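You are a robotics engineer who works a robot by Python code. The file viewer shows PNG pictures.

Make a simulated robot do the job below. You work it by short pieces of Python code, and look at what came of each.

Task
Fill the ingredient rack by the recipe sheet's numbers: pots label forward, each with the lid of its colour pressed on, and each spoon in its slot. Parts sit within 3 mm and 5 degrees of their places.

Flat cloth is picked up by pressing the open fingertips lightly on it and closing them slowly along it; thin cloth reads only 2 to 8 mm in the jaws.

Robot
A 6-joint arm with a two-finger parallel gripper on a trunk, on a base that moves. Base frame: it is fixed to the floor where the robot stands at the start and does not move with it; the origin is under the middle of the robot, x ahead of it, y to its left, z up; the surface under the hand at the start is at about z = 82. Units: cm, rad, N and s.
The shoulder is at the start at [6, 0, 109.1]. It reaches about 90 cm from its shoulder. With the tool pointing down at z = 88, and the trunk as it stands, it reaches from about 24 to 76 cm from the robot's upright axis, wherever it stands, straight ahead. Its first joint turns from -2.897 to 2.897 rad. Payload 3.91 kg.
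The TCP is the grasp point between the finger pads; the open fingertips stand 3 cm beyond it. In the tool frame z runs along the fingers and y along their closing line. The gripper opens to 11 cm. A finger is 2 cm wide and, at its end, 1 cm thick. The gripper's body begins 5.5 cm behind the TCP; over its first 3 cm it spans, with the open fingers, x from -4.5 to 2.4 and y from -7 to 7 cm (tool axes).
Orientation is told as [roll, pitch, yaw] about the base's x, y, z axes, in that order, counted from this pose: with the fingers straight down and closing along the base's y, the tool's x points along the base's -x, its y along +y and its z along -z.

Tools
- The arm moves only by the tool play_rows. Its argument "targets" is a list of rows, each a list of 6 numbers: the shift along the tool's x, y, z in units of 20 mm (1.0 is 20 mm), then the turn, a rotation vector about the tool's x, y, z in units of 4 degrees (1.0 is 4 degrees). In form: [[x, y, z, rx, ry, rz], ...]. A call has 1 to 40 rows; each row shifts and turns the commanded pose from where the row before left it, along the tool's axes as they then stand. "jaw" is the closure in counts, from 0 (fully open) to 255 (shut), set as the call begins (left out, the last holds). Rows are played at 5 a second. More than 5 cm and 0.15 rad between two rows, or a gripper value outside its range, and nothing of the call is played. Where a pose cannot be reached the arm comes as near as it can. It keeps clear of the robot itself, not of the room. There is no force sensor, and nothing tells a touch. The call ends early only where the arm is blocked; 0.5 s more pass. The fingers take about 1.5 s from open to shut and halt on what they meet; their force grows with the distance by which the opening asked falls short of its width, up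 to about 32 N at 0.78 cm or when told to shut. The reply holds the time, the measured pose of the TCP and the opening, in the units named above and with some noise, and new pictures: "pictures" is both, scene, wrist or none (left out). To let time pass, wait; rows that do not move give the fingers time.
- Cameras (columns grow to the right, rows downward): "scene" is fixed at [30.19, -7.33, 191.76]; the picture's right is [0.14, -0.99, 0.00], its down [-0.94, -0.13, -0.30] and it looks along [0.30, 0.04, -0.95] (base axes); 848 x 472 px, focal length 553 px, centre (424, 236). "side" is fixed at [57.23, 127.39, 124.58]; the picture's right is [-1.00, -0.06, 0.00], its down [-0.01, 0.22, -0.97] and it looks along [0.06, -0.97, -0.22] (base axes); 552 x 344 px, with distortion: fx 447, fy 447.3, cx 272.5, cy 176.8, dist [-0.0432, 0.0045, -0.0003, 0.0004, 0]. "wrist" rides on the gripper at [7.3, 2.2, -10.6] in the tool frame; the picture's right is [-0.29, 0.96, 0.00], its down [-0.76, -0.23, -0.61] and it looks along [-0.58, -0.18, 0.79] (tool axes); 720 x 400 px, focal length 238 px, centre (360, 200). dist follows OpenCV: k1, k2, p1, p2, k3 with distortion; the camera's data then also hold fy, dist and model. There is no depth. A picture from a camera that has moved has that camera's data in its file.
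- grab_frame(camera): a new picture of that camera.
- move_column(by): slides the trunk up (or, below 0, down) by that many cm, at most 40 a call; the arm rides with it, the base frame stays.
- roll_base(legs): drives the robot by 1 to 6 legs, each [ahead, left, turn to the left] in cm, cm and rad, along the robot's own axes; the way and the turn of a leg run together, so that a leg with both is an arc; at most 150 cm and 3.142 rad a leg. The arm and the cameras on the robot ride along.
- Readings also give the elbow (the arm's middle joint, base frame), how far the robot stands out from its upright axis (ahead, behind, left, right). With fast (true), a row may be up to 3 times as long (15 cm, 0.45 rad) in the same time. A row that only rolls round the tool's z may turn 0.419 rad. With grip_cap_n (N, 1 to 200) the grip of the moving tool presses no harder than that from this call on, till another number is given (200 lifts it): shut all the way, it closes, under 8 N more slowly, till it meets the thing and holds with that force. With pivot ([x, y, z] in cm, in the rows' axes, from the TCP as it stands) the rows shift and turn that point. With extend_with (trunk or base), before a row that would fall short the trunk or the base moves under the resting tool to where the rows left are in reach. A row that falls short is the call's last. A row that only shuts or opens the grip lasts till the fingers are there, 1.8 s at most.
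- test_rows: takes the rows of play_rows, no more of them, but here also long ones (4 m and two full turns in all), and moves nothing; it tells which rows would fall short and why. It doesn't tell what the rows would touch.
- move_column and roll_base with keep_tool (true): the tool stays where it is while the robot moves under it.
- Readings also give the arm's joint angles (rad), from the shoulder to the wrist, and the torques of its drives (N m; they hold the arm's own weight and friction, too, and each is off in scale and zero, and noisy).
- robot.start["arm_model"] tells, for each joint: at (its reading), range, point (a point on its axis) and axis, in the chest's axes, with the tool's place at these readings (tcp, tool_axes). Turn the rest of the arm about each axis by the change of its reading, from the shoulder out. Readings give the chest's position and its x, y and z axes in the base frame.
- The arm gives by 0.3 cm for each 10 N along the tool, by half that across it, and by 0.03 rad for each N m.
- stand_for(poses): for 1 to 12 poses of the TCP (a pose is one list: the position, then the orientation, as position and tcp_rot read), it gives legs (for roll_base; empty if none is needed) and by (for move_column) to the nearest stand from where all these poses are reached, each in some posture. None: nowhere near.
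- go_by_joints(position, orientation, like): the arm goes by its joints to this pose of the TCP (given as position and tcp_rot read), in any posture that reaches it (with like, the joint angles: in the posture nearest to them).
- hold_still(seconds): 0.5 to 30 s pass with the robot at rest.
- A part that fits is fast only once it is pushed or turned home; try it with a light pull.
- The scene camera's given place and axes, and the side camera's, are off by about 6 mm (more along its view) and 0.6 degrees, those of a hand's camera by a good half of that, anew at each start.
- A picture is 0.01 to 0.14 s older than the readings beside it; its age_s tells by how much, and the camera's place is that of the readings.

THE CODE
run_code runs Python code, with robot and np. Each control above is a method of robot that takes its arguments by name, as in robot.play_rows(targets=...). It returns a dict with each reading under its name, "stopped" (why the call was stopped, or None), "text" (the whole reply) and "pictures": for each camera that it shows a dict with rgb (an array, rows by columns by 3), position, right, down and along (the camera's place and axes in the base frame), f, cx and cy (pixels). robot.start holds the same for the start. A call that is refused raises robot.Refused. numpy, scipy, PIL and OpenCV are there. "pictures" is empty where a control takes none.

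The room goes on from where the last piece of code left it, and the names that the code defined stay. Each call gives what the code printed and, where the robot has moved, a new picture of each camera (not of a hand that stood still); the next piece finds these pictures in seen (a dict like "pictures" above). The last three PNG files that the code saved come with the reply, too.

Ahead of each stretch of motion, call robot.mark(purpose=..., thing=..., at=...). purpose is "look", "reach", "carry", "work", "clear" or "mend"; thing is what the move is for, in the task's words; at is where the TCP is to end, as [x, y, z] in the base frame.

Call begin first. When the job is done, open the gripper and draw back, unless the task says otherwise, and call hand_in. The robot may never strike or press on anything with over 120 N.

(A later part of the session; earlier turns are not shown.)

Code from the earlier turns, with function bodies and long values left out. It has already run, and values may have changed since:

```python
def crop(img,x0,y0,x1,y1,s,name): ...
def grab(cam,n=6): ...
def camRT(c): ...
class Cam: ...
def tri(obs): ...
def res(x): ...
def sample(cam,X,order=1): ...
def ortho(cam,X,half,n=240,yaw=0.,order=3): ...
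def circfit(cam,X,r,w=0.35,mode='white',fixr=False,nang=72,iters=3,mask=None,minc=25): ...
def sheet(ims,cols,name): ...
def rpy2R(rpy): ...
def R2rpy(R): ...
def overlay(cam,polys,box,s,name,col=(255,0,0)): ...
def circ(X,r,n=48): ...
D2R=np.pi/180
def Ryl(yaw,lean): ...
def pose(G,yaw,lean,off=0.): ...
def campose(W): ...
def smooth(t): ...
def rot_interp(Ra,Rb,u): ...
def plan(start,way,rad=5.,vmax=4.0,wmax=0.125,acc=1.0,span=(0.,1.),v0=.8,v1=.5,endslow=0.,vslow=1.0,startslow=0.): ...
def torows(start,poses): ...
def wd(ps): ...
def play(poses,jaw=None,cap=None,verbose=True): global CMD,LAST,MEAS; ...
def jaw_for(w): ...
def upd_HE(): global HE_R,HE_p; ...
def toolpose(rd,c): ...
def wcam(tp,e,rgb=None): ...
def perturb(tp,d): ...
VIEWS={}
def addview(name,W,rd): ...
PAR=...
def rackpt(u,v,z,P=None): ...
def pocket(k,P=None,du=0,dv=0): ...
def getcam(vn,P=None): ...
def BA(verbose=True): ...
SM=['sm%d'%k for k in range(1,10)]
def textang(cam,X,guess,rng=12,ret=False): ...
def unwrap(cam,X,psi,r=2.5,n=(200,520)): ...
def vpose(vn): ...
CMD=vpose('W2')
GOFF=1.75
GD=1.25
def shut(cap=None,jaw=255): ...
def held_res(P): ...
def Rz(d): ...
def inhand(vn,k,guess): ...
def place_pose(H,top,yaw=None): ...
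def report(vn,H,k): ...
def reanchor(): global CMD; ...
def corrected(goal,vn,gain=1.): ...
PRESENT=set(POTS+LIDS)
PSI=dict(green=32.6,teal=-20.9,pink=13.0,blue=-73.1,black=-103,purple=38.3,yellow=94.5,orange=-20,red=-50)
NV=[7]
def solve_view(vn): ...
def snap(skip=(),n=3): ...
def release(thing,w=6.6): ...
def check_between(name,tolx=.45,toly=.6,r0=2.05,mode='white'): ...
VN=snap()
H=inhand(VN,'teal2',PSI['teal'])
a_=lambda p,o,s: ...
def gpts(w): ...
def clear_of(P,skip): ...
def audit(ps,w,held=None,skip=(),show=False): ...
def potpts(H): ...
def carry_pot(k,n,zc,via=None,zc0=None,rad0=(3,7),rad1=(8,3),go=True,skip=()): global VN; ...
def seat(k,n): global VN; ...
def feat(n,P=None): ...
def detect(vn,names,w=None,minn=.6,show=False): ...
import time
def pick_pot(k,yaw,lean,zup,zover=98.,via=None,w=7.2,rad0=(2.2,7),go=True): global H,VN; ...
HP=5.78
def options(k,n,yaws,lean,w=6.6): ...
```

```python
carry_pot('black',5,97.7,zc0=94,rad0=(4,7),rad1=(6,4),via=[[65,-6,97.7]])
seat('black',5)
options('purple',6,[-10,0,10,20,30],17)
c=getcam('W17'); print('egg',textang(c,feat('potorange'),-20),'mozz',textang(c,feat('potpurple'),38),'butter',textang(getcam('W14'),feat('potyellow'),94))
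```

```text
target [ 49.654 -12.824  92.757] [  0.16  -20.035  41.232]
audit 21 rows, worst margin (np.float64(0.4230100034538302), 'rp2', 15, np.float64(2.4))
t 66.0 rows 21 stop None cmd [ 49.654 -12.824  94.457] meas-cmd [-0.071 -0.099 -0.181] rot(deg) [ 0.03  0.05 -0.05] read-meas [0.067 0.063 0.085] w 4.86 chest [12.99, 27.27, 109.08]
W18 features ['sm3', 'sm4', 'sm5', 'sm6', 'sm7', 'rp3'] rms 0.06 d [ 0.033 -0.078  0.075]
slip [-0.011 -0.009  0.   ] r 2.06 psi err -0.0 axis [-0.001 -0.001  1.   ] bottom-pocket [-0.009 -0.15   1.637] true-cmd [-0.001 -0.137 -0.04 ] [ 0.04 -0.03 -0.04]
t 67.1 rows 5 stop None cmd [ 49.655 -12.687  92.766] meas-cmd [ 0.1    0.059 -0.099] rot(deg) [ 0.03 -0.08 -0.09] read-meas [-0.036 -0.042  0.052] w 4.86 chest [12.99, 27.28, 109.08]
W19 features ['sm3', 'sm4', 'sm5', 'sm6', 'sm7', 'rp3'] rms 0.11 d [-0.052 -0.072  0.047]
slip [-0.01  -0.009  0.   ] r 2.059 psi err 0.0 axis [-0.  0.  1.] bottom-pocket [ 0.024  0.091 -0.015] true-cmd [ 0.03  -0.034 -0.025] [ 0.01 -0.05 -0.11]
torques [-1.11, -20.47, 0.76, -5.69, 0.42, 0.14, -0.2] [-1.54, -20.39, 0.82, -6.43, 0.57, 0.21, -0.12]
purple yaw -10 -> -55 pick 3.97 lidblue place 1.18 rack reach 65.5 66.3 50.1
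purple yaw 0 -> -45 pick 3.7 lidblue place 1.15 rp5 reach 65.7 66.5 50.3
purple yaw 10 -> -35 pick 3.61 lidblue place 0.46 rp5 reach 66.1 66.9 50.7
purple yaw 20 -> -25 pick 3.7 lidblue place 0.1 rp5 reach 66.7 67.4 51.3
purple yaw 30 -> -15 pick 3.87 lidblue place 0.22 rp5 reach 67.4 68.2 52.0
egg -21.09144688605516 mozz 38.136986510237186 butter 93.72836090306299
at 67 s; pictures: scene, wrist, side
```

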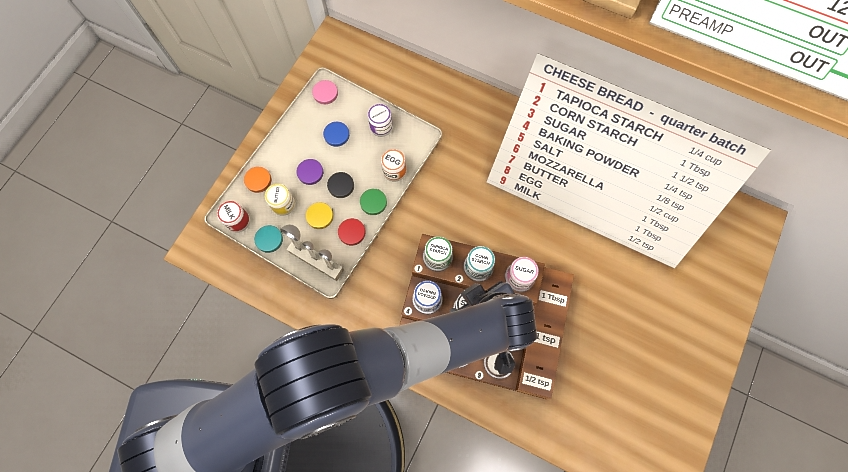

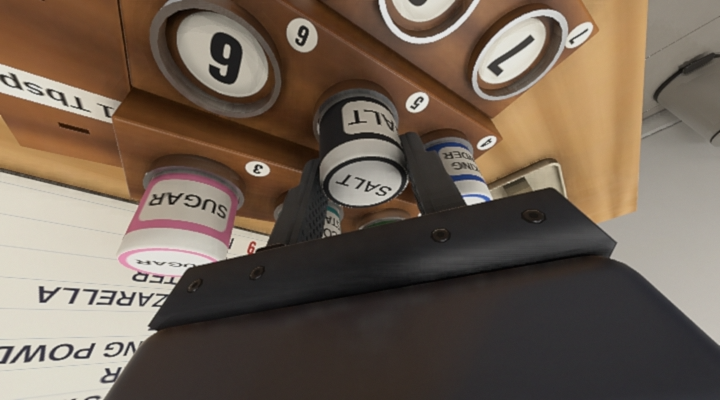

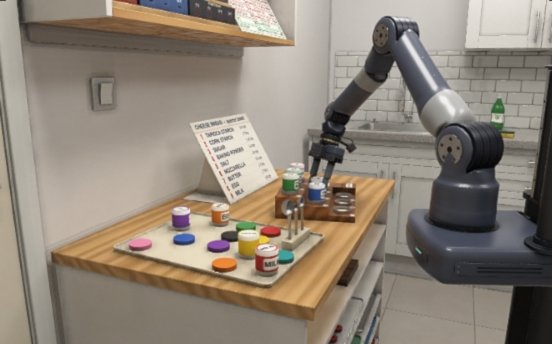

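```python
PSI['orange']=-21.1; PSI['yellow']=93.8
release("salt pot",6.6)
PAR['rp5']=pocket(5)[:2].copy(); PRESENT.add('rp5')
pick_pot('purple',-4,17,102.3,w=6.6,rad0=(4,7))
carry_pot('purple',6,97.7,zc0=94,rad0=(4,7),rad1=(6,4),via=[[65,-8,97.7]],go=False)
```

```text
t 67.9 rows 1 stop None cmd [ 49.655 -12.687  92.766] meas-cmd [ 0.032 -0.005 -0.01 ] rot(deg) [-0.21 -0.08 -0.11] read-meas [-0.218  0.012 -0.087] w 6.65 chest [12.99, 27.27, 109.08]
audit 21 rows, worst margin (np.float64(0.6088767696731684), 'potpurple', 18, np.float64(0.81))
t 72.6 rows 21 stop None cmd [88.425 10.837 88.636] meas-cmd [-0.026 -0.03  -0.229] rot(deg) [-0.03 -0.12  0.18] read-meas [0.04  0.043 0.023] w 6.65 chest [13.03, 27.37, 109.1]
before closing: offset [ 0.101 -0.013 -0.031] n 1.0
t 73.6 rows 1 stop None cmd [88.424 10.838 88.626] meas-cmd [ 0.05   0.058 -0.06 ] rot(deg) [-0.03  0.06  0.17] read-meas [-0.034 -0.076 -0.115] w 4.87 chest [13.03, 27.37, 109.1]
W20 features ['lidpink'] rms 0.21 d [ 0.016 -0.032 -0.006]
in hand purple at [88.923 10.793 88.213] r 2.039 n 1.0 tool [-0.346 -0.003  0.408] psi 37.9
target [ 48.89  -19.995  92.638] [ -0.053 -16.953 -48.562]
0 [88.4 10.8 89.6] 4.53 lidblue need 0.0
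1 [88.4 10.8 91.6] 4.72 lidblue need 0.0
2 [88.4 10.8 94.5] 5.45 lidblue need 0.0
3 [88.  10.5 98.1] 6.1 potorange need 0.34
4 [ 85.6   8.5 100.2] 6.4 potorange need 1.88
5 [ 82.6   6.2 101. ] 6.43 potorange need 2.27
6 [ 79.6   3.8 101.5] 6.89 potorange need 2.3
7 [ 76.6   1.3 101.9] 7.36 potorange need 2.3
8 [ 73.6  -1.1 102.4] 7.93 potorange need 2.3
9 [ 70.6  -3.5 102.9] 7.47 rp1 need 2.3
10 [ 67.6  -5.9 103.3] 4.74 rp1 need 2.31
11 [ 64.6  -8.2 103.6] 3.27 rp1 need 2.31
12 [ 61.5 -10.6 103.7] 2.95 rp2 need 2.32
13 [ 58.4 -12.9 103.8] 2.96 rp2 need 2.32
14 [ 55.3 -15.2 103.8] 2.98 rp2 need 2.32
15 [ 52.2 -17.5 103.7] 2.83 rp3 need 2.32
16 [ 49.7 -19.4 102.4] 2.5 rp3 need 1.91
17 [ 48.9 -20.   99.8] 2.61 rp3 need 1.14
18 [ 48.9 -20.   97.6] 2.54 rp3 need 0.69
19 [ 48.9 -20.   96.1] 1.77 rack need 0.41
20 [ 48.9 -20.   95. ] 1.5 rack need 0.25
21 [ 48.9 -20.   94.3] 1.5 rack need 0.15
audit 22 rows, worst margin (np.float64(0.5118509402338582), 'rp3', 15, np.float64(2.83))
at 74 s; pictures: scene, wrist, side
```

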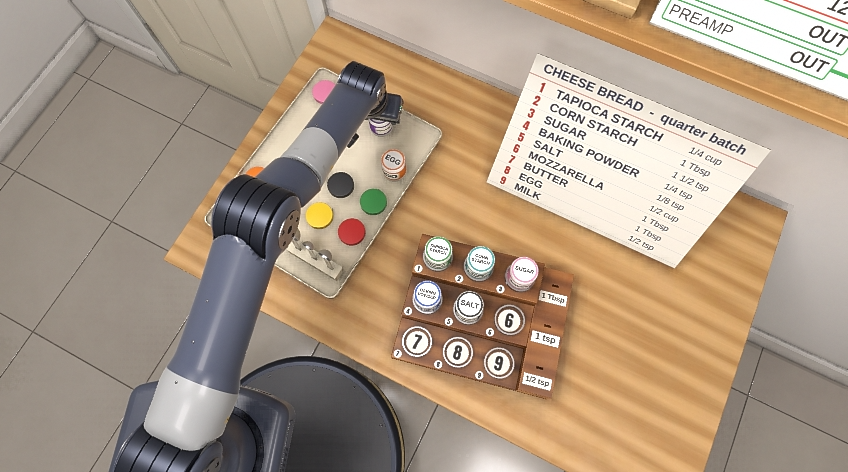

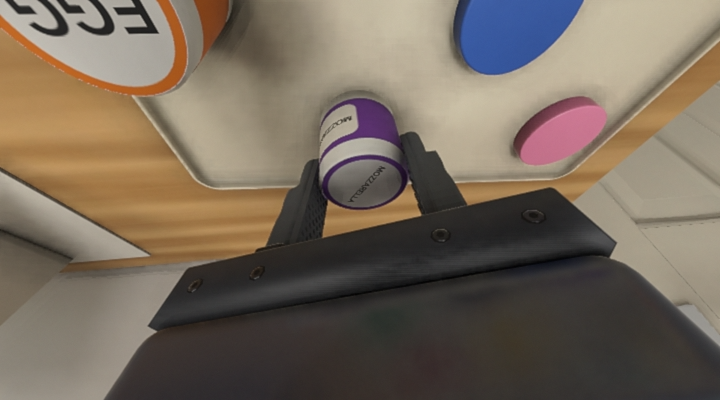

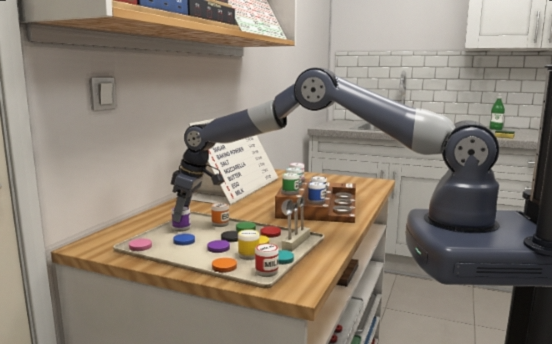

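```python
carry_pot('purple',6,97.7,zc0=94,rad0=(4,7),rad1=(6,4),via=[[65,-8,97.7]])
seat('purple',6)
options('yellow',7,[30,45,60,75],0)
```

```text
target [ 48.89  -19.995  92.638] [ -0.053 -16.953 -48.562]
audit 22 rows, worst margin (np.float64(0.5118509402338582), 'rp3', 15, np.float64(2.83))
t 78.5 rows 22 stop None cmd [ 48.89  -19.995  94.338] meas-cmd [ 0.057  0.062 -0.187] rot(deg) [ 0.19 -0.04  0.22] read-meas [ 0.013 -0.147 -0.072] w 4.87 chest [12.82, 27.37, 109.08]
W21 features ['sm3', 'sm6', 'rp2', 'rp5'] rms 0.72 d [0.072 0.002 0.038]
slip [0.002 0.001 0.   ] r 2.037 psi err 0.3 axis [-0.001 -0.003  1.   ] bottom-pocket [0.145 0.008 1.515] true-cmd [ 0.125 -0.001 -0.157] [ 0.13 -0.05  0.15]
t 79.8 rows 5 stop None cmd [ 48.764 -19.994  92.766] meas-cmd [-0.1   -0.019 -0.011] rot(deg) [ 0.1  -0.08 -0.21] read-meas [ 0.056 -0.077 -0.165] w 4.87 chest [12.83, 27.37, 109.08]
W22 features ['sm2', 'sm3', 'sm6', 'rp2', 'rp5'] rms 0.8 d [0.109 0.094 0.012]
slip [0.001 0.001 0.   ] r 2.039 psi err 0.1 axis [-0.001 -0.     1.   ] bottom-pocket [-0.082  0.039  0.046] true-cmd [ 0.037  0.036 -0.081] [ 0.14 -0.1  -0.02]
torques [-0.98, -20.9, 0.8, -6.98, 0.14, -0.25, -0.13] [-0.38, -21.27, 0.71, -6.55, 0.32, -0.36, -0.2]
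yellow yaw 30 -> -71 pick 2.22 potred place 0.59 rp4 reach 49.2 50.5 39.3
yellow yaw 45 -> -56 pick 2.11 potred place 0.99 rack reach 49.2 50.5 39.3
yellow yaw 60 -> -41 pick 2.62 potred place 1.25 rack reach 49.2 50.5 39.3
yellow yaw 75 -> -26 pick 2.64 lidteal place 1.93 rack reach 49.2 50.5 39.3
at 80 s; pictures: scene, wrist, side
```

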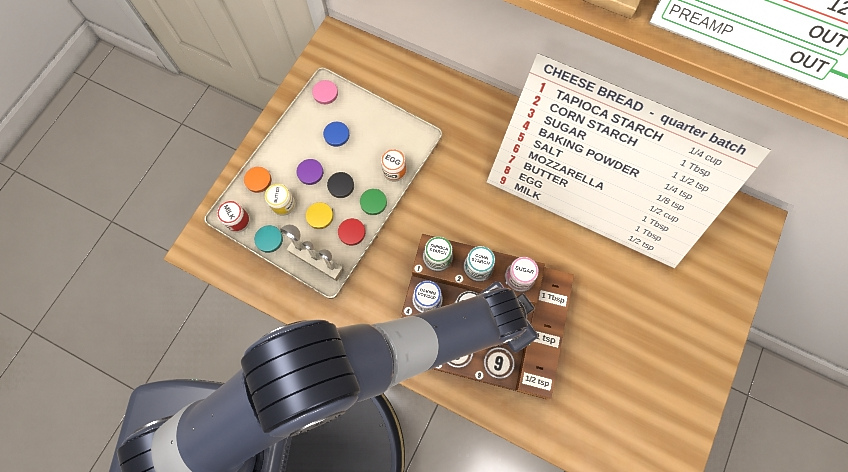

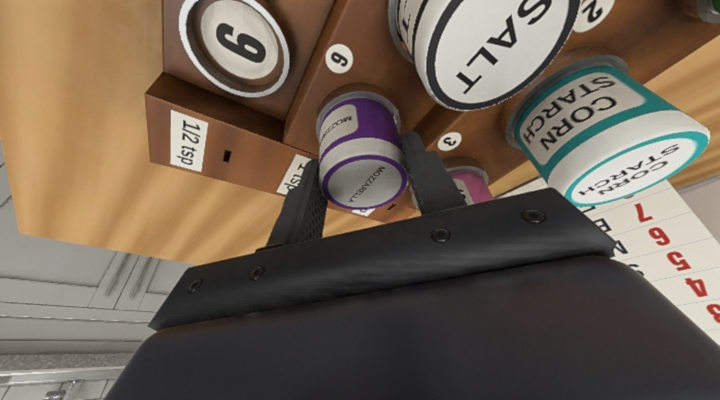

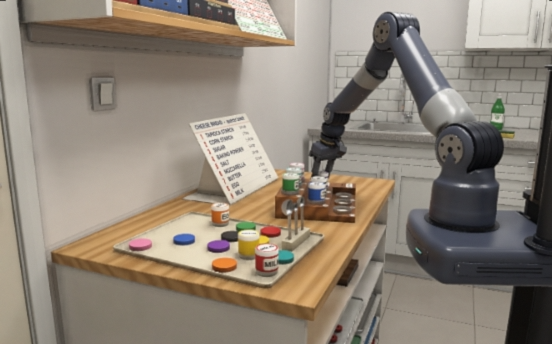

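```python
def scene_view(names):
    vn='S%d'%NV[0]; NV[0]+=1; S=grab('scene',4); VIEWS[vn]=dict(kind='s',rgb=S['rgb'],obs={}); detect(vn,names,minn=.8); return vn
scene_view(sorted(PRESENT)+SM); t0=time.time(); sd=BA(False); print(time.time()-t0,PAR['EW'],PAR['rack'],PAR['hp'],PAR['zp'],PAR['fing'],[(n,(PAR[n]-pocket(int(n[2]))[:2]).round(2)) for n in PAR if n.startswith('rp')]); report(VN,H,6)
release("mozzarella pot",6.6)
PAR['rp6']=pocket(6)[:2].copy(); PRESENT.add('rp6')
pick_pot('yellow',55,0,102.3,zover=99.5,w=6.6,rad0=(4,7))
carry_pot('yellow',7,96,zc0=96,rad0=(5,6),rad1=(6,4),via=[[60,8,96]],go=False)
```

```text
10.38111925125122 [-0.271  0.417  0.362 -0.002 -0.001 -0.004] [ 50.108 -12.396  -0.121   7.996   7.991  86.581   2.498] [5.777] [88.244] [0.932 2.739] [('rp1', array([-0.07, -0.02])), ('rp2', array([0.06, 0.01])), ('rp3', array([0.03, 0.  ])), ('rp4', array([-0.05, -0.  ])), ('rp5', array([0.01, 0.08]))]
slip [0.001 0.    0.   ] r 2.048 psi err 0.1 axis [-0.001  0.001  1.   ] bottom-pocket [-0.069  0.018  0.029] true-cmd [ 0.012  0.03  -0.087] [ 0.07 -0.09 -0.03]
t 80.4 rows 1 stop None cmd [ 48.764 -19.994  92.766] meas-cmd [-0.13  -0.101 -0.096] rot(deg) [ 0.09 -0.1  -0.1 ] read-meas [0.105 0.115 0.13 ] w 6.57 chest [12.82, 27.37, 109.08]
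audit 25 rows, worst margin (np.float64(-0.618783321128318), 'spT', 16, np.float64(1.67))
Traceback (most recent call last):
  File "code37", line 7, in <module>
    pick_pot('yellow',55,0,102.3,zover=99.5,w=6.6,rad0=(4,7))
    ~~~~~~~~^^^^^^^^^^^^^^^^^^^^^^^^^^^^^^^^^^^^^^^^^^^^^^^^^
  File "code28", line 30, in pick_pot
    assert m>-0.05
           ^^^^^^^
AssertionError
at 80 s; pictures: scene, wrist, side
```

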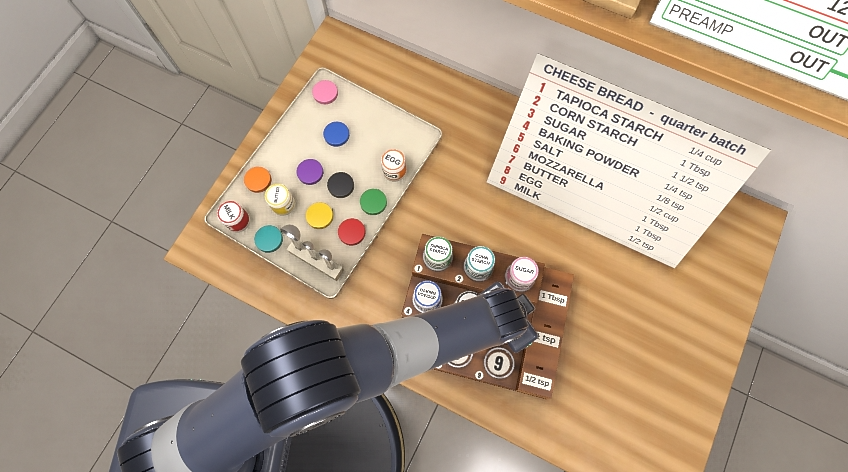

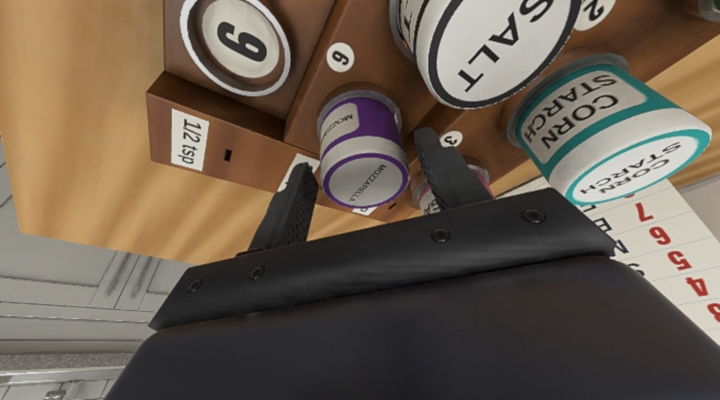

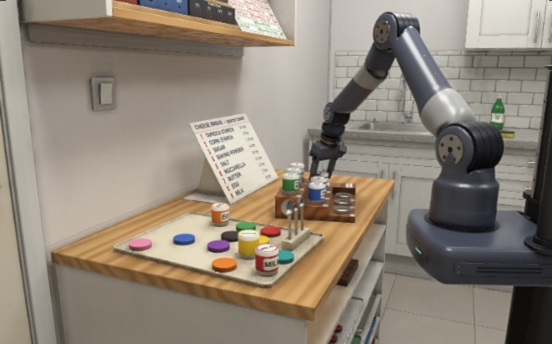

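```python
pick_pot('yellow',55,0,102.3,zover=99.5,w=6.6,rad0=(4,7),via=[[66,12,101.5]])
carry_pot('yellow',7,96,zc0=94,rad0=(5,6),rad1=(6,4),via=[[65,13,95]],go=False)
```

```text
audit 25 rows, worst margin (np.float64(0.6054862893846088), 'potyellow', 22, np.float64(0.76))
t 86.4 rows 25 stop None cmd [68.011 28.418 88.744] meas-cmd [ 0.049  0.04  -0.14 ] rot(deg) [-0.15 -0.03  0.08] read-meas [-0.03  -0.008  0.036] w 6.57 chest [13.01, 27.49, 109.02]
before closing: offset [-0.099  0.137 -0.   ] n 1.0
t 87.5 rows 1 stop None cmd [68.023 28.414 88.731] meas-cmd [ 0.065 -0.027 -0.035] rot(deg) [-0.22  0.09  0.14] read-meas [-0.077  0.064 -0.066] w 4.84 chest [13.01, 27.49, 109.02]
W24 features ['lidblack2', 'lidblue', 'lidpurple', 'lidteal', 'lidyellow'] rms 0.43 d [ 0.001 -0.134  0.006]
in hand yellow at [68.169 28.435 88.244] r 2.054 n 1.0 tool [-0.194 -0.011  0.424] psi 93.6
target [43.007 -3.355 90.288] [ -0.081   0.302 -45.429]
0 [68.  28.4 89.7] 2.67 lidorange need 0.0
1 [68.  28.4 91.7] 2.74 lidorange need 0.0
2 [68.  28.4 94.5] 3.84 lidorange need 0.0
3 [67.9 27.7 98.1] 5.1 potred need 0.43
4 [ 67.3  24.7 100.2] 3.85 spT need 1.86
5 [ 66.6  21.1 100.7] 2.94 spT need 2.19
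6 [ 65.8  17.8 100.9] 2.91 spT need 2.0
7 [ 64.7  14.9 101.1] 3.63 spT need 1.88
8 [ 63.   12.4 101.2] 3.92 spt need 1.81
9 [ 61.1  10.2 101.4] 3.42 spt need 1.77
10 [ 58.8   8.4 101.5] 3.37 spt need 1.76
11 [ 56.4   6.6 101.6] 3.83 spt need 1.78
12 [ 54.    4.8 101.7] 5.18 spt need 1.82
13 [ 51.4   2.9 101.8] 4.01 rp4 need 1.9
14 [ 48.7   0.9 101.9] 3.49 rp4 need 2.03
15 [ 45.7  -1.3 101.8] 3.39 rp4 need 2.23
16 [ 43.4  -3.1 100.1] 3.0 rp4 need 1.74
17 [43.  -3.4 97.4] 2.87 rp4 need 1.04
18 [43.  -3.4 95.2] 2.88 rack need 0.63
19 [43.  -3.4 93.7] 1.77 rack need 0.38
20 [43.  -3.4 92.7] 1.5 rack need 0.23
21 [43.  -3.4 92. ] 1.5 rack need 0.14
audit 22 rows, worst margin (np.float64(0.7538930291643715), 'spT', 5, np.float64(2.94))
at 88 s; pictures: scene, wrist, side
```

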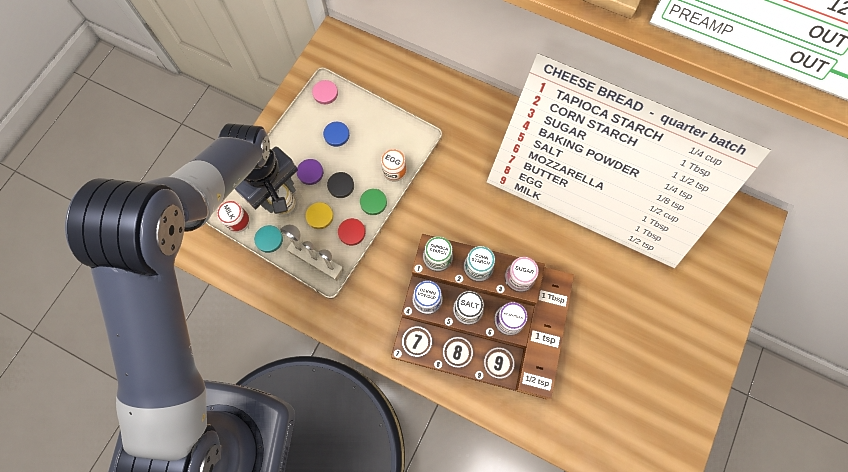

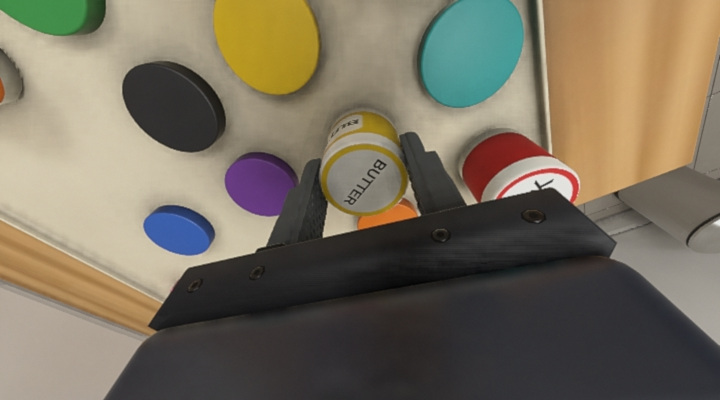

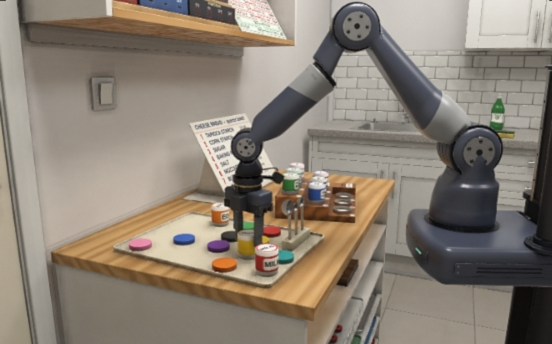

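```python
sd=BA(); H=inhand(VN,'yellow',PSI['yellow'])
carry_pot('yellow',7,95.3,zc0=94,rad0=(5,6),rad1=(6,4),via=[[65,13,95]])
seat('yellow',7)
options('orange',8,[-50,-35,-21,0,20],0)
```

```text
cost 40.31170729479702
W0 12 rms 0.16 {} [ 0.024  0.037 -0.065]
W1 14 rms 0.09 {} [-0.009 -0.005  0.022]
W2 6 rms 0.07 {} [ 0.048 -0.017  0.031]
S0 35 rms 0.08 {} []
S1 18 rms 0.05 {} []
D0 25 rms 0.17 {} []
W3 3 rms 0.02 {} [-0.016 -0.023  0.026]
W4 2 rms 0.12 {} [-0.008  0.039 -0.058]
W5 8 rms 0.08 {} [-0.009 -0.057 -0.075]
W6 7 rms 0.07 {} [-0.037  0.08  -0.002]
W7 4 rms 0.09 {} [-0.01   0.03  -0.043]
S2 10 rms 0.07 {} []
W8 3 rms 0.22 {} [ 0.006  0.029 -0.007]
W9 8 rms 0.11 {} [-0.004  0.005 -0.002]
W10 5 rms 0.05 {} [-0.017 -0.034 -0.029]
S3 1 rms 0.2 {} []
W11 2 rms 0.28 {} [0.026 0.005 0.045]
W12 6 rms 0.1 {} [-0.011  0.006  0.026]
W13 5 rms 0.08 {} [ 0.039 -0.027  0.008]
W14 5 rms 0.14 {} [ 0.02   0.002 -0.015]
W15 6 rms 0.06 {} [ 0.015  0.089 -0.001]
W16 6 rms 0.06 {} [-0.042  0.001 -0.04 ]
W17 2 rms 0.05 {} [-0.056 -0.002  0.005]
W18 6 rms 0.05 {} [ 0.025 -0.043  0.049]
W19 6 rms 0.06 {} [-0.062 -0.038  0.02 ]
W20 1 rms 0.12 {} [ 0.005 -0.018 -0.007]
W21 4 rms 0.04 {} [0.028 0.005 0.034]
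W22 5 rms 0.18 {} [ 0.069  0.093 -0.001]
S23 16 rms 0.05 {} []
W24 5 rms 0.3 {} [ 0.004 -0.096  0.002]
fing 4 rms 0.84 {0: [0.9, 0.2], 2: [-1.8, 0.4], 3: [-0.4, 1.1]} []
EW [-0.268  0.391  0.363 -0.002 -0.001 -0.004] sd [0.017 0.059 0.053 0.001 0.001 0.001]
rack [ 50.094 -12.388  -0.121   7.998   7.993  86.554   2.498] sd [0.028 0.022 0.001 0.01  0.009 0.076 0.013]
sm [-3.055  3.06 ] sd [0.012 0.012]
zp [88.22] sd [0.075]
zl [83.536] sd [0.076]
fing [0.935 2.783] sd [0.029 0.101]
in hand yellow at [68.156 28.46  88.22 ] r 2.054 n 1.0 tool [-0.175 -0.009  0.445] psi 93.6
target [43.002 -3.36  90.282] [ -0.08    0.302 -45.427]
audit 22 rows, worst margin (np.float64(0.6583343526675827), 'rp4', 15, np.float64(2.87))
t 92.9 rows 22 stop None cmd [43.002 -3.36  91.982] meas-cmd [-0.064  0.064  0.031] rot(deg) [-0.04  0.06  0.16] read-meas [ 0.072 -0.154 -0.092] w 4.84 chest [12.79, 27.41, 109.08]
W25 features ['sm4', 'sm5', 'sm7', 'sm8', 'sm9'] rms 0.07 d [ 0.005  0.001 -0.006]
slip [-0.     0.004  0.   ] r 2.052 psi err 0.1 axis [0.001 0.    1.   ] bottom-pocket [-0.029 -0.01   1.679] true-cmd [-0.022 -0.011 -0.021] [-0.01  0.06  0.12]
t 94.3 rows 5 stop None cmd [43.024 -3.349 90.273] meas-cmd [-0.009 -0.111  0.018] rot(deg) [ 0.02 -0.    0.15] read-meas [ 0.064  0.011 -0.011] w 4.84 chest [12.79, 27.41, 109.08]
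W26 features ['sm4', 'sm7', 'sm8', 'sm9'] rms 0.12 d [ 0.032  0.124 -0.013]
slip [0.    0.004 0.   ] r 2.053 psi err 0.0 axis [ 0. -0.  1.] bottom-pocket [ 0.076  0.034 -0.009] true-cmd [ 0.055  0.018 -0.   ] [-0.01  0.07  0.18]
torques [-0.89, -16.8, 0.73, -4.78, 0.11, 0.21, -0.11] [-1.49, -15.73, 0.82, -4.95, 0.1, 0.05, -0.11]
orange yaw -50 -> -36 pick 4.34 lidgreen place 0.75 rp7 reach 63.4 64.4 45.3
orange yaw -35 -> -21 pick 5.11 lidgreen place 0.17 rp7 reach 63.4 64.4 45.3
orange yaw -21 -> -7 pick 5.62 lidgreen place 0.29 rp7 reach 63.4 64.4 45.3
orange yaw 0 -> 14 pick 4.5 lidgreen place 0.34 rp7 reach 63.4 64.4 45.3
orange yaw 20 -> 34 pick 3.51 lidgreen place 1.07 rack reach 63.4 64.4 45.3
at 94 s; pictures: scene, wrist, side
```

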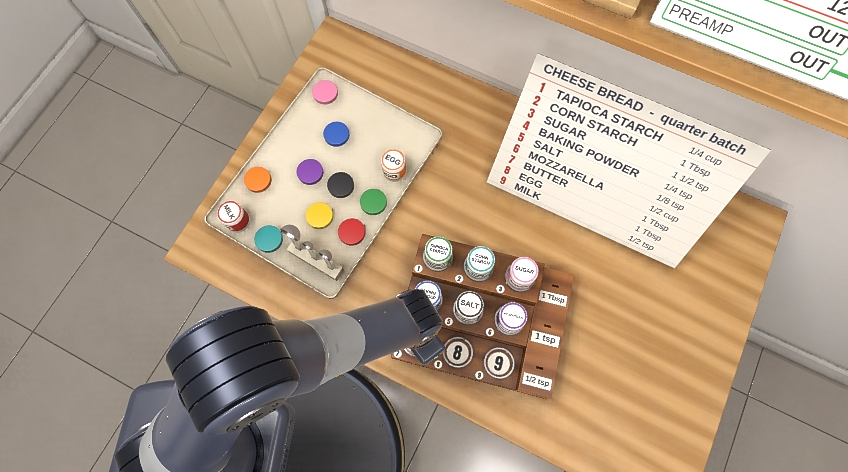

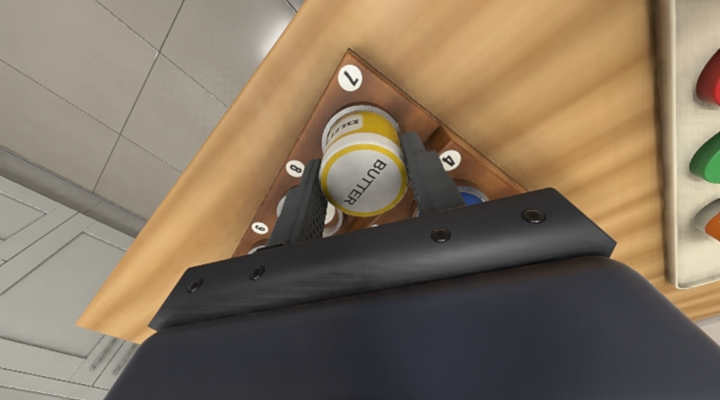

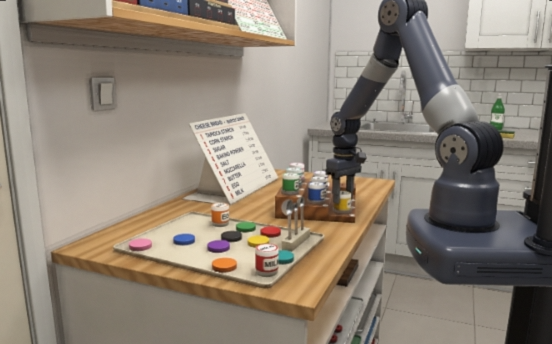

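```python
release("butter pot",6.6)
PAR['rp7']=pocket(7)[:2].copy(); PRESENT.add('rp7')
pick_pot('orange',-54,0,101.,zover=99.,w=6.6,rad0=(4.5,7),via=[[58,2.5,101]])
carry_pot('orange',8,96,zc0=93,rad0=(5,7),rad1=(6,4),via=[[61,-2,97.6]],go=False)
```

```text
t 94.9 rows 1 stop None cmd [43.024 -3.349 90.273] meas-cmd [ 0.029  0.056 -0.02 ] rot(deg) [ 0.1  -0.01 -0.3 ] read-meas [ 0.066 -0.117  0.057] w 6.64 chest [12.8, 27.41, 109.08]
audit 20 rows, worst margin (np.float64(0.6088784274824371), 'potorange', 17, np.float64(0.77))
t 100.1 rows 20 stop None cmd [78.695  6.343 88.72 ] meas-cmd [-0.13   0.108 -0.001] rot(deg) [-0.11  0.03 -0.15] read-meas [ 0.175 -0.052  0.02 ] w 6.64 chest [13.05, 27.39, 109.0]
before closing: offset [ 0.09   0.008 -0.   ] n 1.0
t 101.2 rows 1 stop None cmd [78.692  6.347 88.721] meas-cmd [ 0.064 -0.037 -0.014] rot(deg) [-0.18 -0.15 -0.08] read-meas [-0.006  0.069  0.053] w 4.8 chest [13.05, 27.39, 109.0]
W27 features ['lidgreen'] rms 0.29 d [-0.012 -0.002  0.005]
in hand orange at [78.718  6.367 88.22 ] r 2.049 n 1.0 tool [ 0.035 -0.004  0.518] psi -21.1
target [ 42.182 -11.443  90.353] [  0.005  -0.204 -39.978]
0 [78.7  6.3 89.8] 3.02 lidgreen need 0.0
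1 [78.7  6.3 91.8] 3.07 lidgreen need 0.0
2 [78.7  6.3 94.9] 4.17 lidgreen need 0.02
3 [77.2  5.7 98.4] 6.64 lidgreen need 0.96
4 [ 74.1   4.2 100.4] 9 None need 2.05
5 [ 70.6   2.5 101.4] 8.49 rack need 2.32
6 [ 67.1   0.9 102.3] 5.46 rp1 need 2.33
7 [ 63.6  -0.8 103. ] 2.53 rp1 need 2.36
8 [ 60.   -2.5 103.4] 2.2 rp1 need 2.39
9 [ 56.4  -4.3 103.5] 2.42 rp1 need 2.4
10 [ 52.9  -6.1 103.2] 2.29 rp1 need 2.39
11 [ 49.3  -7.9 102.9] 3.05 rp1 need 2.39
12 [ 45.7  -9.7 102.5] 3.82 rp5 need 2.38
13 [ 42.9 -11.1 100.7] 3.1 rp5 need 1.93
14 [ 42.2 -11.4  97.9] 2.81 rp5 need 1.16
15 [ 42.2 -11.4  95.5] 2.99 rp7 need 0.69
16 [ 42.2 -11.4  93.9] 1.82 rack need 0.42
17 [ 42.2 -11.4  92.8] 1.5 rack need 0.25
18 [ 42.2 -11.4  92.1] 1.5 rack need 0.15
audit 19 rows, worst margin (np.float64(-0.18383964803698793), 'rp1', 8, np.float64(2.2))
at 101 s; pictures: scene, wrist, side
```

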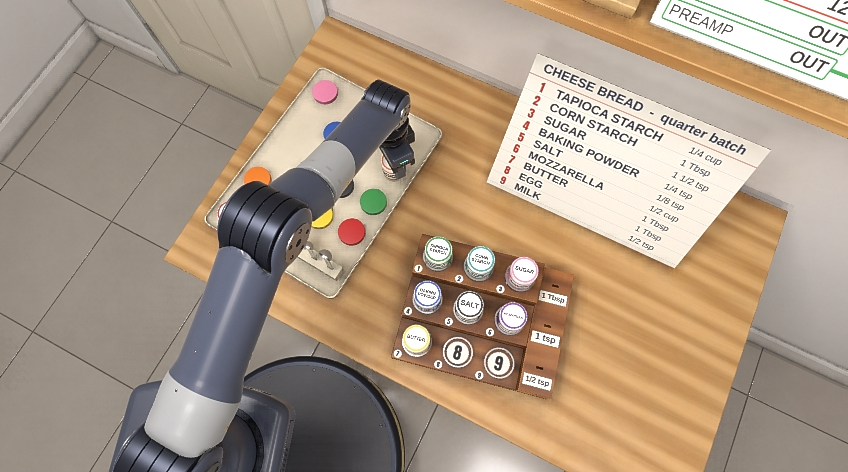

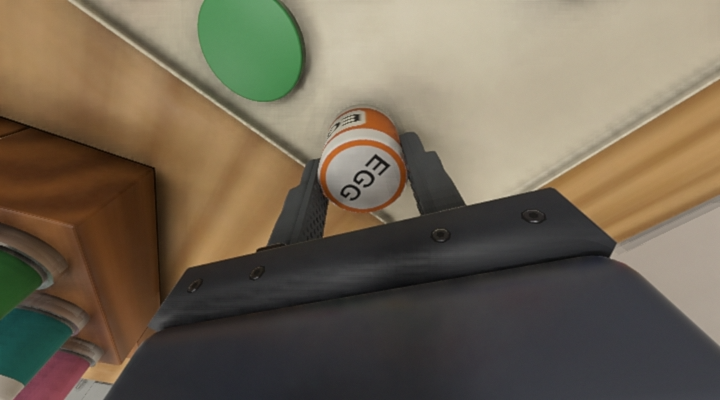

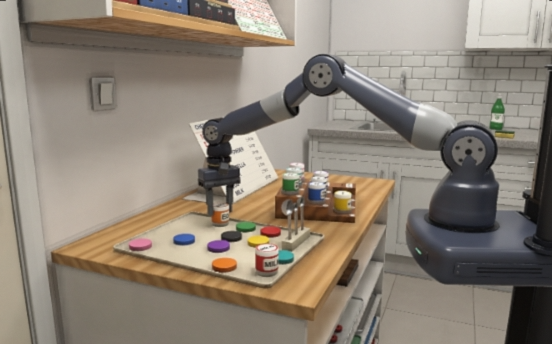

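```python
carry_pot('orange',8,96,zc0=94,rad0=(5,7),rad1=(6,4),via=[[61,-1.5,98.2]])
seat('orange',8)
options('red',9,[-85,-75,-60,-45,-10,0,10],0)
```

```text
target [ 42.182 -11.443  90.353] [  0.005  -0.204 -39.978]
audit 20 rows, worst margin (np.float64(0.3822125247028527), 'rp1', 11, np.float64(2.68))
t 105.6 rows 20 stop None cmd [ 42.182 -11.443  92.053] meas-cmd [-0.171 -0.156  0.092] rot(deg) [-0.16  0.07 -0.13] read-meas [ 0.129 -0.051 -0.065] w 4.8 chest [12.82, 27.33, 109.06]
W28 features ['sm4', 'sm5', 'sm6', 'sm8', 'sm9', 'rp4', 'rp7'] rms 0.45 d [ 0.045 -0.01   0.025]
slip [ 0.004 -0.003  0.   ] r 2.05 psi err -0.2 axis [-0.     0.002  1.   ] bottom-pocket [-0.056 -0.207  1.785] true-cmd [-0.056 -0.186  0.075] [-0.11 -0.01 -0.15]
t 106.7 rows 5 stop None cmd [ 42.238 -11.257  90.249] meas-cmd [-0.175 -0.06   0.124] rot(deg) [-0.39  0.15 -0.2 ] read-meas [ 0.127  0.027 -0.063] w 4.8 chest [12.82, 27.33, 109.06]
W29 features ['sm4', 'sm5', 'sm8', 'sm9', 'rp4', 'rp7'] rms 0.51 d [ 0.05  -0.03   0.057]
slip [ 0.003 -0.004  0.   ] r 2.05 psi err -0.1 axis [0.001 0.004 1.   ] bottom-pocket [-0.009  0.082  0.045] true-cmd [-0.061 -0.076  0.15 ] [-0.33  0.05 -0.26]
torques [-1.47, -16.76, 0.73, -4.67, 0.17, 0.59, -0.1] [-1.09, -18.6, 0.73, -5.57, 0.17, 0.05, -0.16]
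red yaw -85 -> -42 pick 3.69 lidorange place 0.98 rack reach 45.3 46.7 51.8
red yaw -75 -> -32 pick 3.53 lidteal place 0.52 rp8 reach 45.3 46.7 51.8
red yaw -60 -> -17 pick 2.9 lidteal place 0.18 rp8 reach 45.3 46.7 51.8
red yaw -45 -> -2 pick 2.61 lidteal place 0.3 rp8 reach 45.3 46.7 51.8
red yaw -10 -> 33 pick 2.58 lidteal place 0.98 rack reach 45.3 46.7 51.8
red yaw 0 -> 43 pick 2.61 lidteal place 0.98 rack reach 45.3 46.7 51.8
red yaw 10 -> 53 pick 2.76 lidteal place 0.88 rp6 reach 45.3 46.7 51.8
at 107 s; pictures: scene, wrist, side
```

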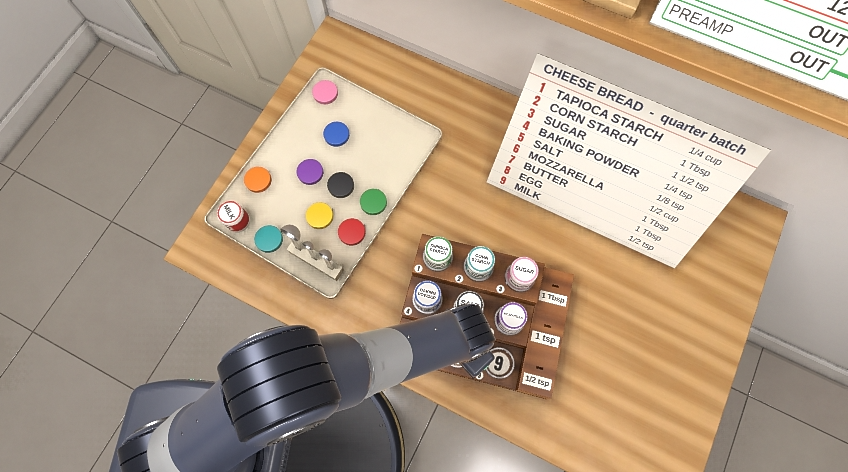

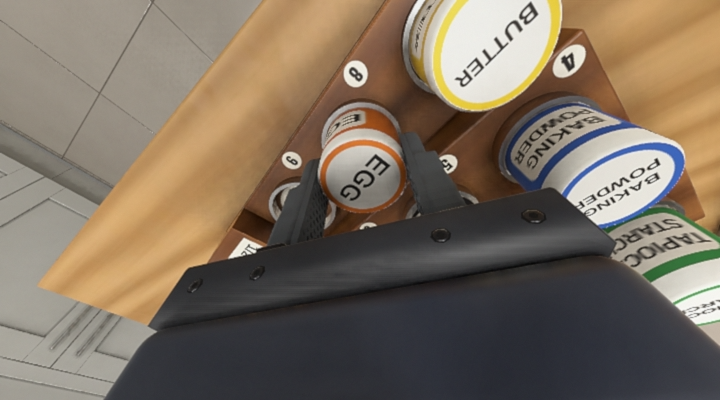

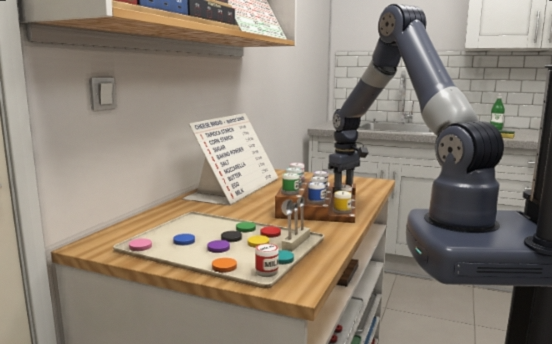

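```python
release("egg pot",6.6)
PAR['rp8']=pocket(8)[:2].copy(); PRESENT.add('rp8')
pick_pot('red',-10,0,99.3,zover=99.,w=6.6,rad0=(4,7),via=[[50.5,26,100]])
carry_pot('red',9,93.5,zc0=90,rad0=(4,6),rad1=(6,3.5),via=[[50,29,92],[41,0,93.5]],go=False)
```

```text
t 107.7 rows 1 stop None cmd [ 42.238 -11.257  90.249] meas-cmd [-0.269 -0.083  0.158] rot(deg) [ 0.22  0.11 -0.3 ] read-meas [ 0.051  0.061 -0.146] w 6.58 chest [12.82, 27.34, 109.06]
audit 23 rows, worst margin (np.float64(0.553148330795561), 'potred', 20, np.float64(0.76))
t 112.6 rows 23 stop None cmd [63.118 37.073 88.72 ] meas-cmd [ 0.075  0.104 -0.066] rot(deg) [ 0.06 -0.01 -0.16] read-meas [-0.013  0.083 -0.124] w 6.58 chest [13.05, 27.46, 109.05]
before closing: offset [ 0.01   0.066 -0.   ] n 1.0
t 113.8 rows 1 stop None cmd [63.127 37.08  88.71 ] meas-cmd [ 0.087  0.108 -0.035] rot(deg) [-0.16  0.02 -0.04] read-meas [-0.085  0.071 -0.145] w 4.81 chest [13.04, 27.46, 109.05]
W30 features ['lidred', 'lidteal', 'lidyellow'] rms 0.27 d [-0.051 -0.036  0.03 ]
in hand red at [63.141 37.181 88.22 ] r 2.052 n 1.0 tool [-0.021 -0.002  0.413] psi -48.6
target [ 41.172 -19.368  90.248] [-0.133  0.082 31.695]
0 [63.1 37.1 89.7] 2.65 lidteal need 0.0
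1 [63.1 37.1 91.7] 2.71 lidteal need 0.0
2 [62.5 36.7 94.5] 3.75 lidteal need 0.41
3 [59.9 35.1 96.5] 5.61 lidteal need 1.88
4 [56.6 33.1 97.2] 4.41 spT need 2.31
5 [53.4 30.8 97.7] 4.16 spT need 2.33
6 [50.8 28.  98.1] 4.56 spT need 2.33
7 [48.8 24.6 98.4] 5.3 spT need 2.34
8 [47.5 21.  98.6] 5.82 spt need 2.34
9 [46.3 17.2 98.8] 5.4 spt need 2.34
10 [45.2 13.5 99. ] 5.57 spt need 2.34
11 [44.   9.8 99.2] 7.02 spt need 2.34
12 [42.9  6.  99.4] 5.63 rp7 need 2.34
13 [41.9  2.2 99.5] 3.62 rp7 need 2.34
14 [41.3 -1.6 99.6] 3.53 rp7 need 2.35
15 [41.1 -5.5 99.7] 3.62 rp7 need 2.35
16 [41.1 -9.4 99.7] 3.66 rp8 need 2.35
17 [ 41.1 -13.4  99.7] 3.66 rp8 need 2.35
18 [ 41.1 -16.9  99.2] 3.26 rp8 need 2.12
19 [ 41.2 -19.1  97.5] 2.86 rp8 need 1.33
20 [ 41.2 -19.4  95.3] 2.89 rp8 need 0.8
21 [ 41.2 -19.4  93.7] 1.79 rack need 0.48
22 [ 41.2 -19.4  92.6] 1.5 rack need 0.29
23 [ 41.2 -19.4  91.9] 1.5 rack need 0.17
audit 24 rows, worst margin (np.float64(1.1403931016318016), 'rp8', 18, np.float64(3.26))
at 114 s; pictures: scene, wrist, side
```

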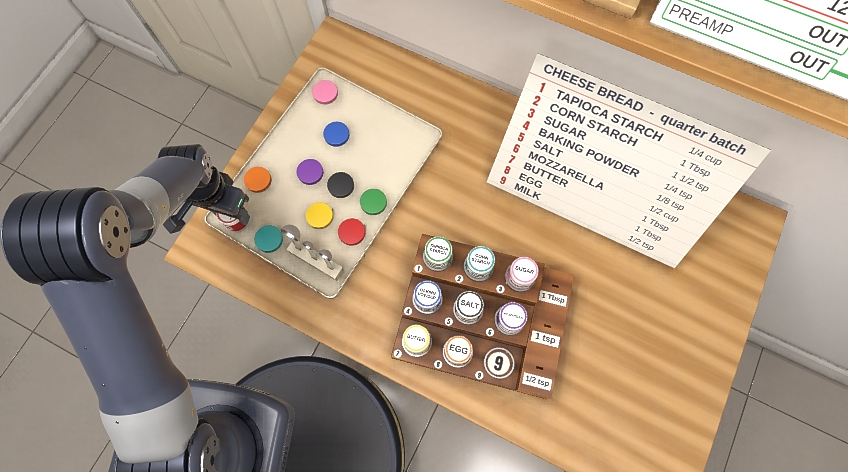

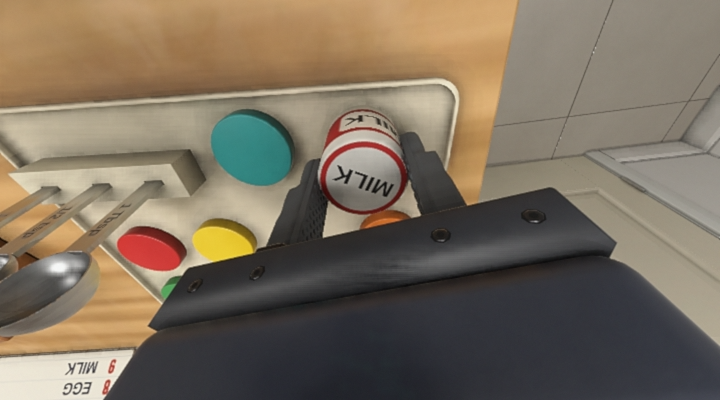

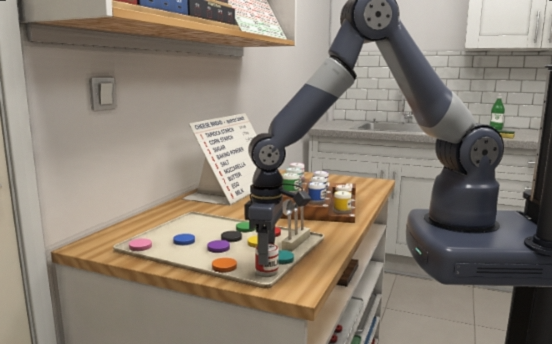

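```python
Wsp=grab('wrist',8); VIEWS['W30']['rgb']=Wsp['rgb']
crop(Wsp['rgb'],0,130,220,350,6,'a.png')
carry_pot('red',9,93.2,zc0=90,rad0=(4,6),rad1=(6,3.5),via=[[51,29,92],[42.5,0,93.2]])
seat('red',9)
```

```text
target [ 41.172 -19.368  90.248] [-0.133  0.082 31.695]
audit 24 rows, worst margin (np.float64(0.9058530674211003), 'rp8', 18, np.float64(2.98))
t 119.6 rows 24 stop None cmd [ 41.172 -19.368  91.948] meas-cmd [ 0.115 -0.03  -0.163] rot(deg) [-0.03 -0.04 -0.19] read-meas [-0.066 -0.122 -0.036] w 4.8 chest [12.88, 27.35, 108.97]
W31 features ['sm7', 'sm8', 'sm9'] rms 0.13 d [-0.064 -0.002  0.038]
slip [0.011 0.004 0.   ] r 2.051 psi err -0.2 axis [0.    0.001 1.   ] bottom-pocket [ 0.028 -0.094  1.558] true-cmd [ 0.011 -0.085 -0.128] [-0.06  0.01 -0.2 ]
t 121.1 rows 5 stop None cmd [ 41.16  -19.283  90.346] meas-cmd [ 0.014  0.115 -0.085] rot(deg) [ 0.02 -0.04  0.08] read-meas [-0.044 -0.111  0.019] w 4.8 chest [12.88, 27.34, 108.97]
W32 features ['sm6', 'sm7', 'sm8', 'sm9'] rms 0.09 d [-0.039 -0.092 -0.009]
slip [0.01  0.005 0.   ] r 2.051 psi err 0.3 axis [-0. -0.  1.] bottom-pocket [-0.048  0.06   0.013] true-cmd [-0.047 -0.033 -0.084] [-0.04 -0.    0.11]
torques [-1.44, -21.66, 0.8, -6.11, 0.13, 0.03, -0.13] [-1.35, -20.83, 0.81, -6.46, 0.06, 0.03, -0.12]
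at 121 s; pictures: scene, wrist, side, a.png
```

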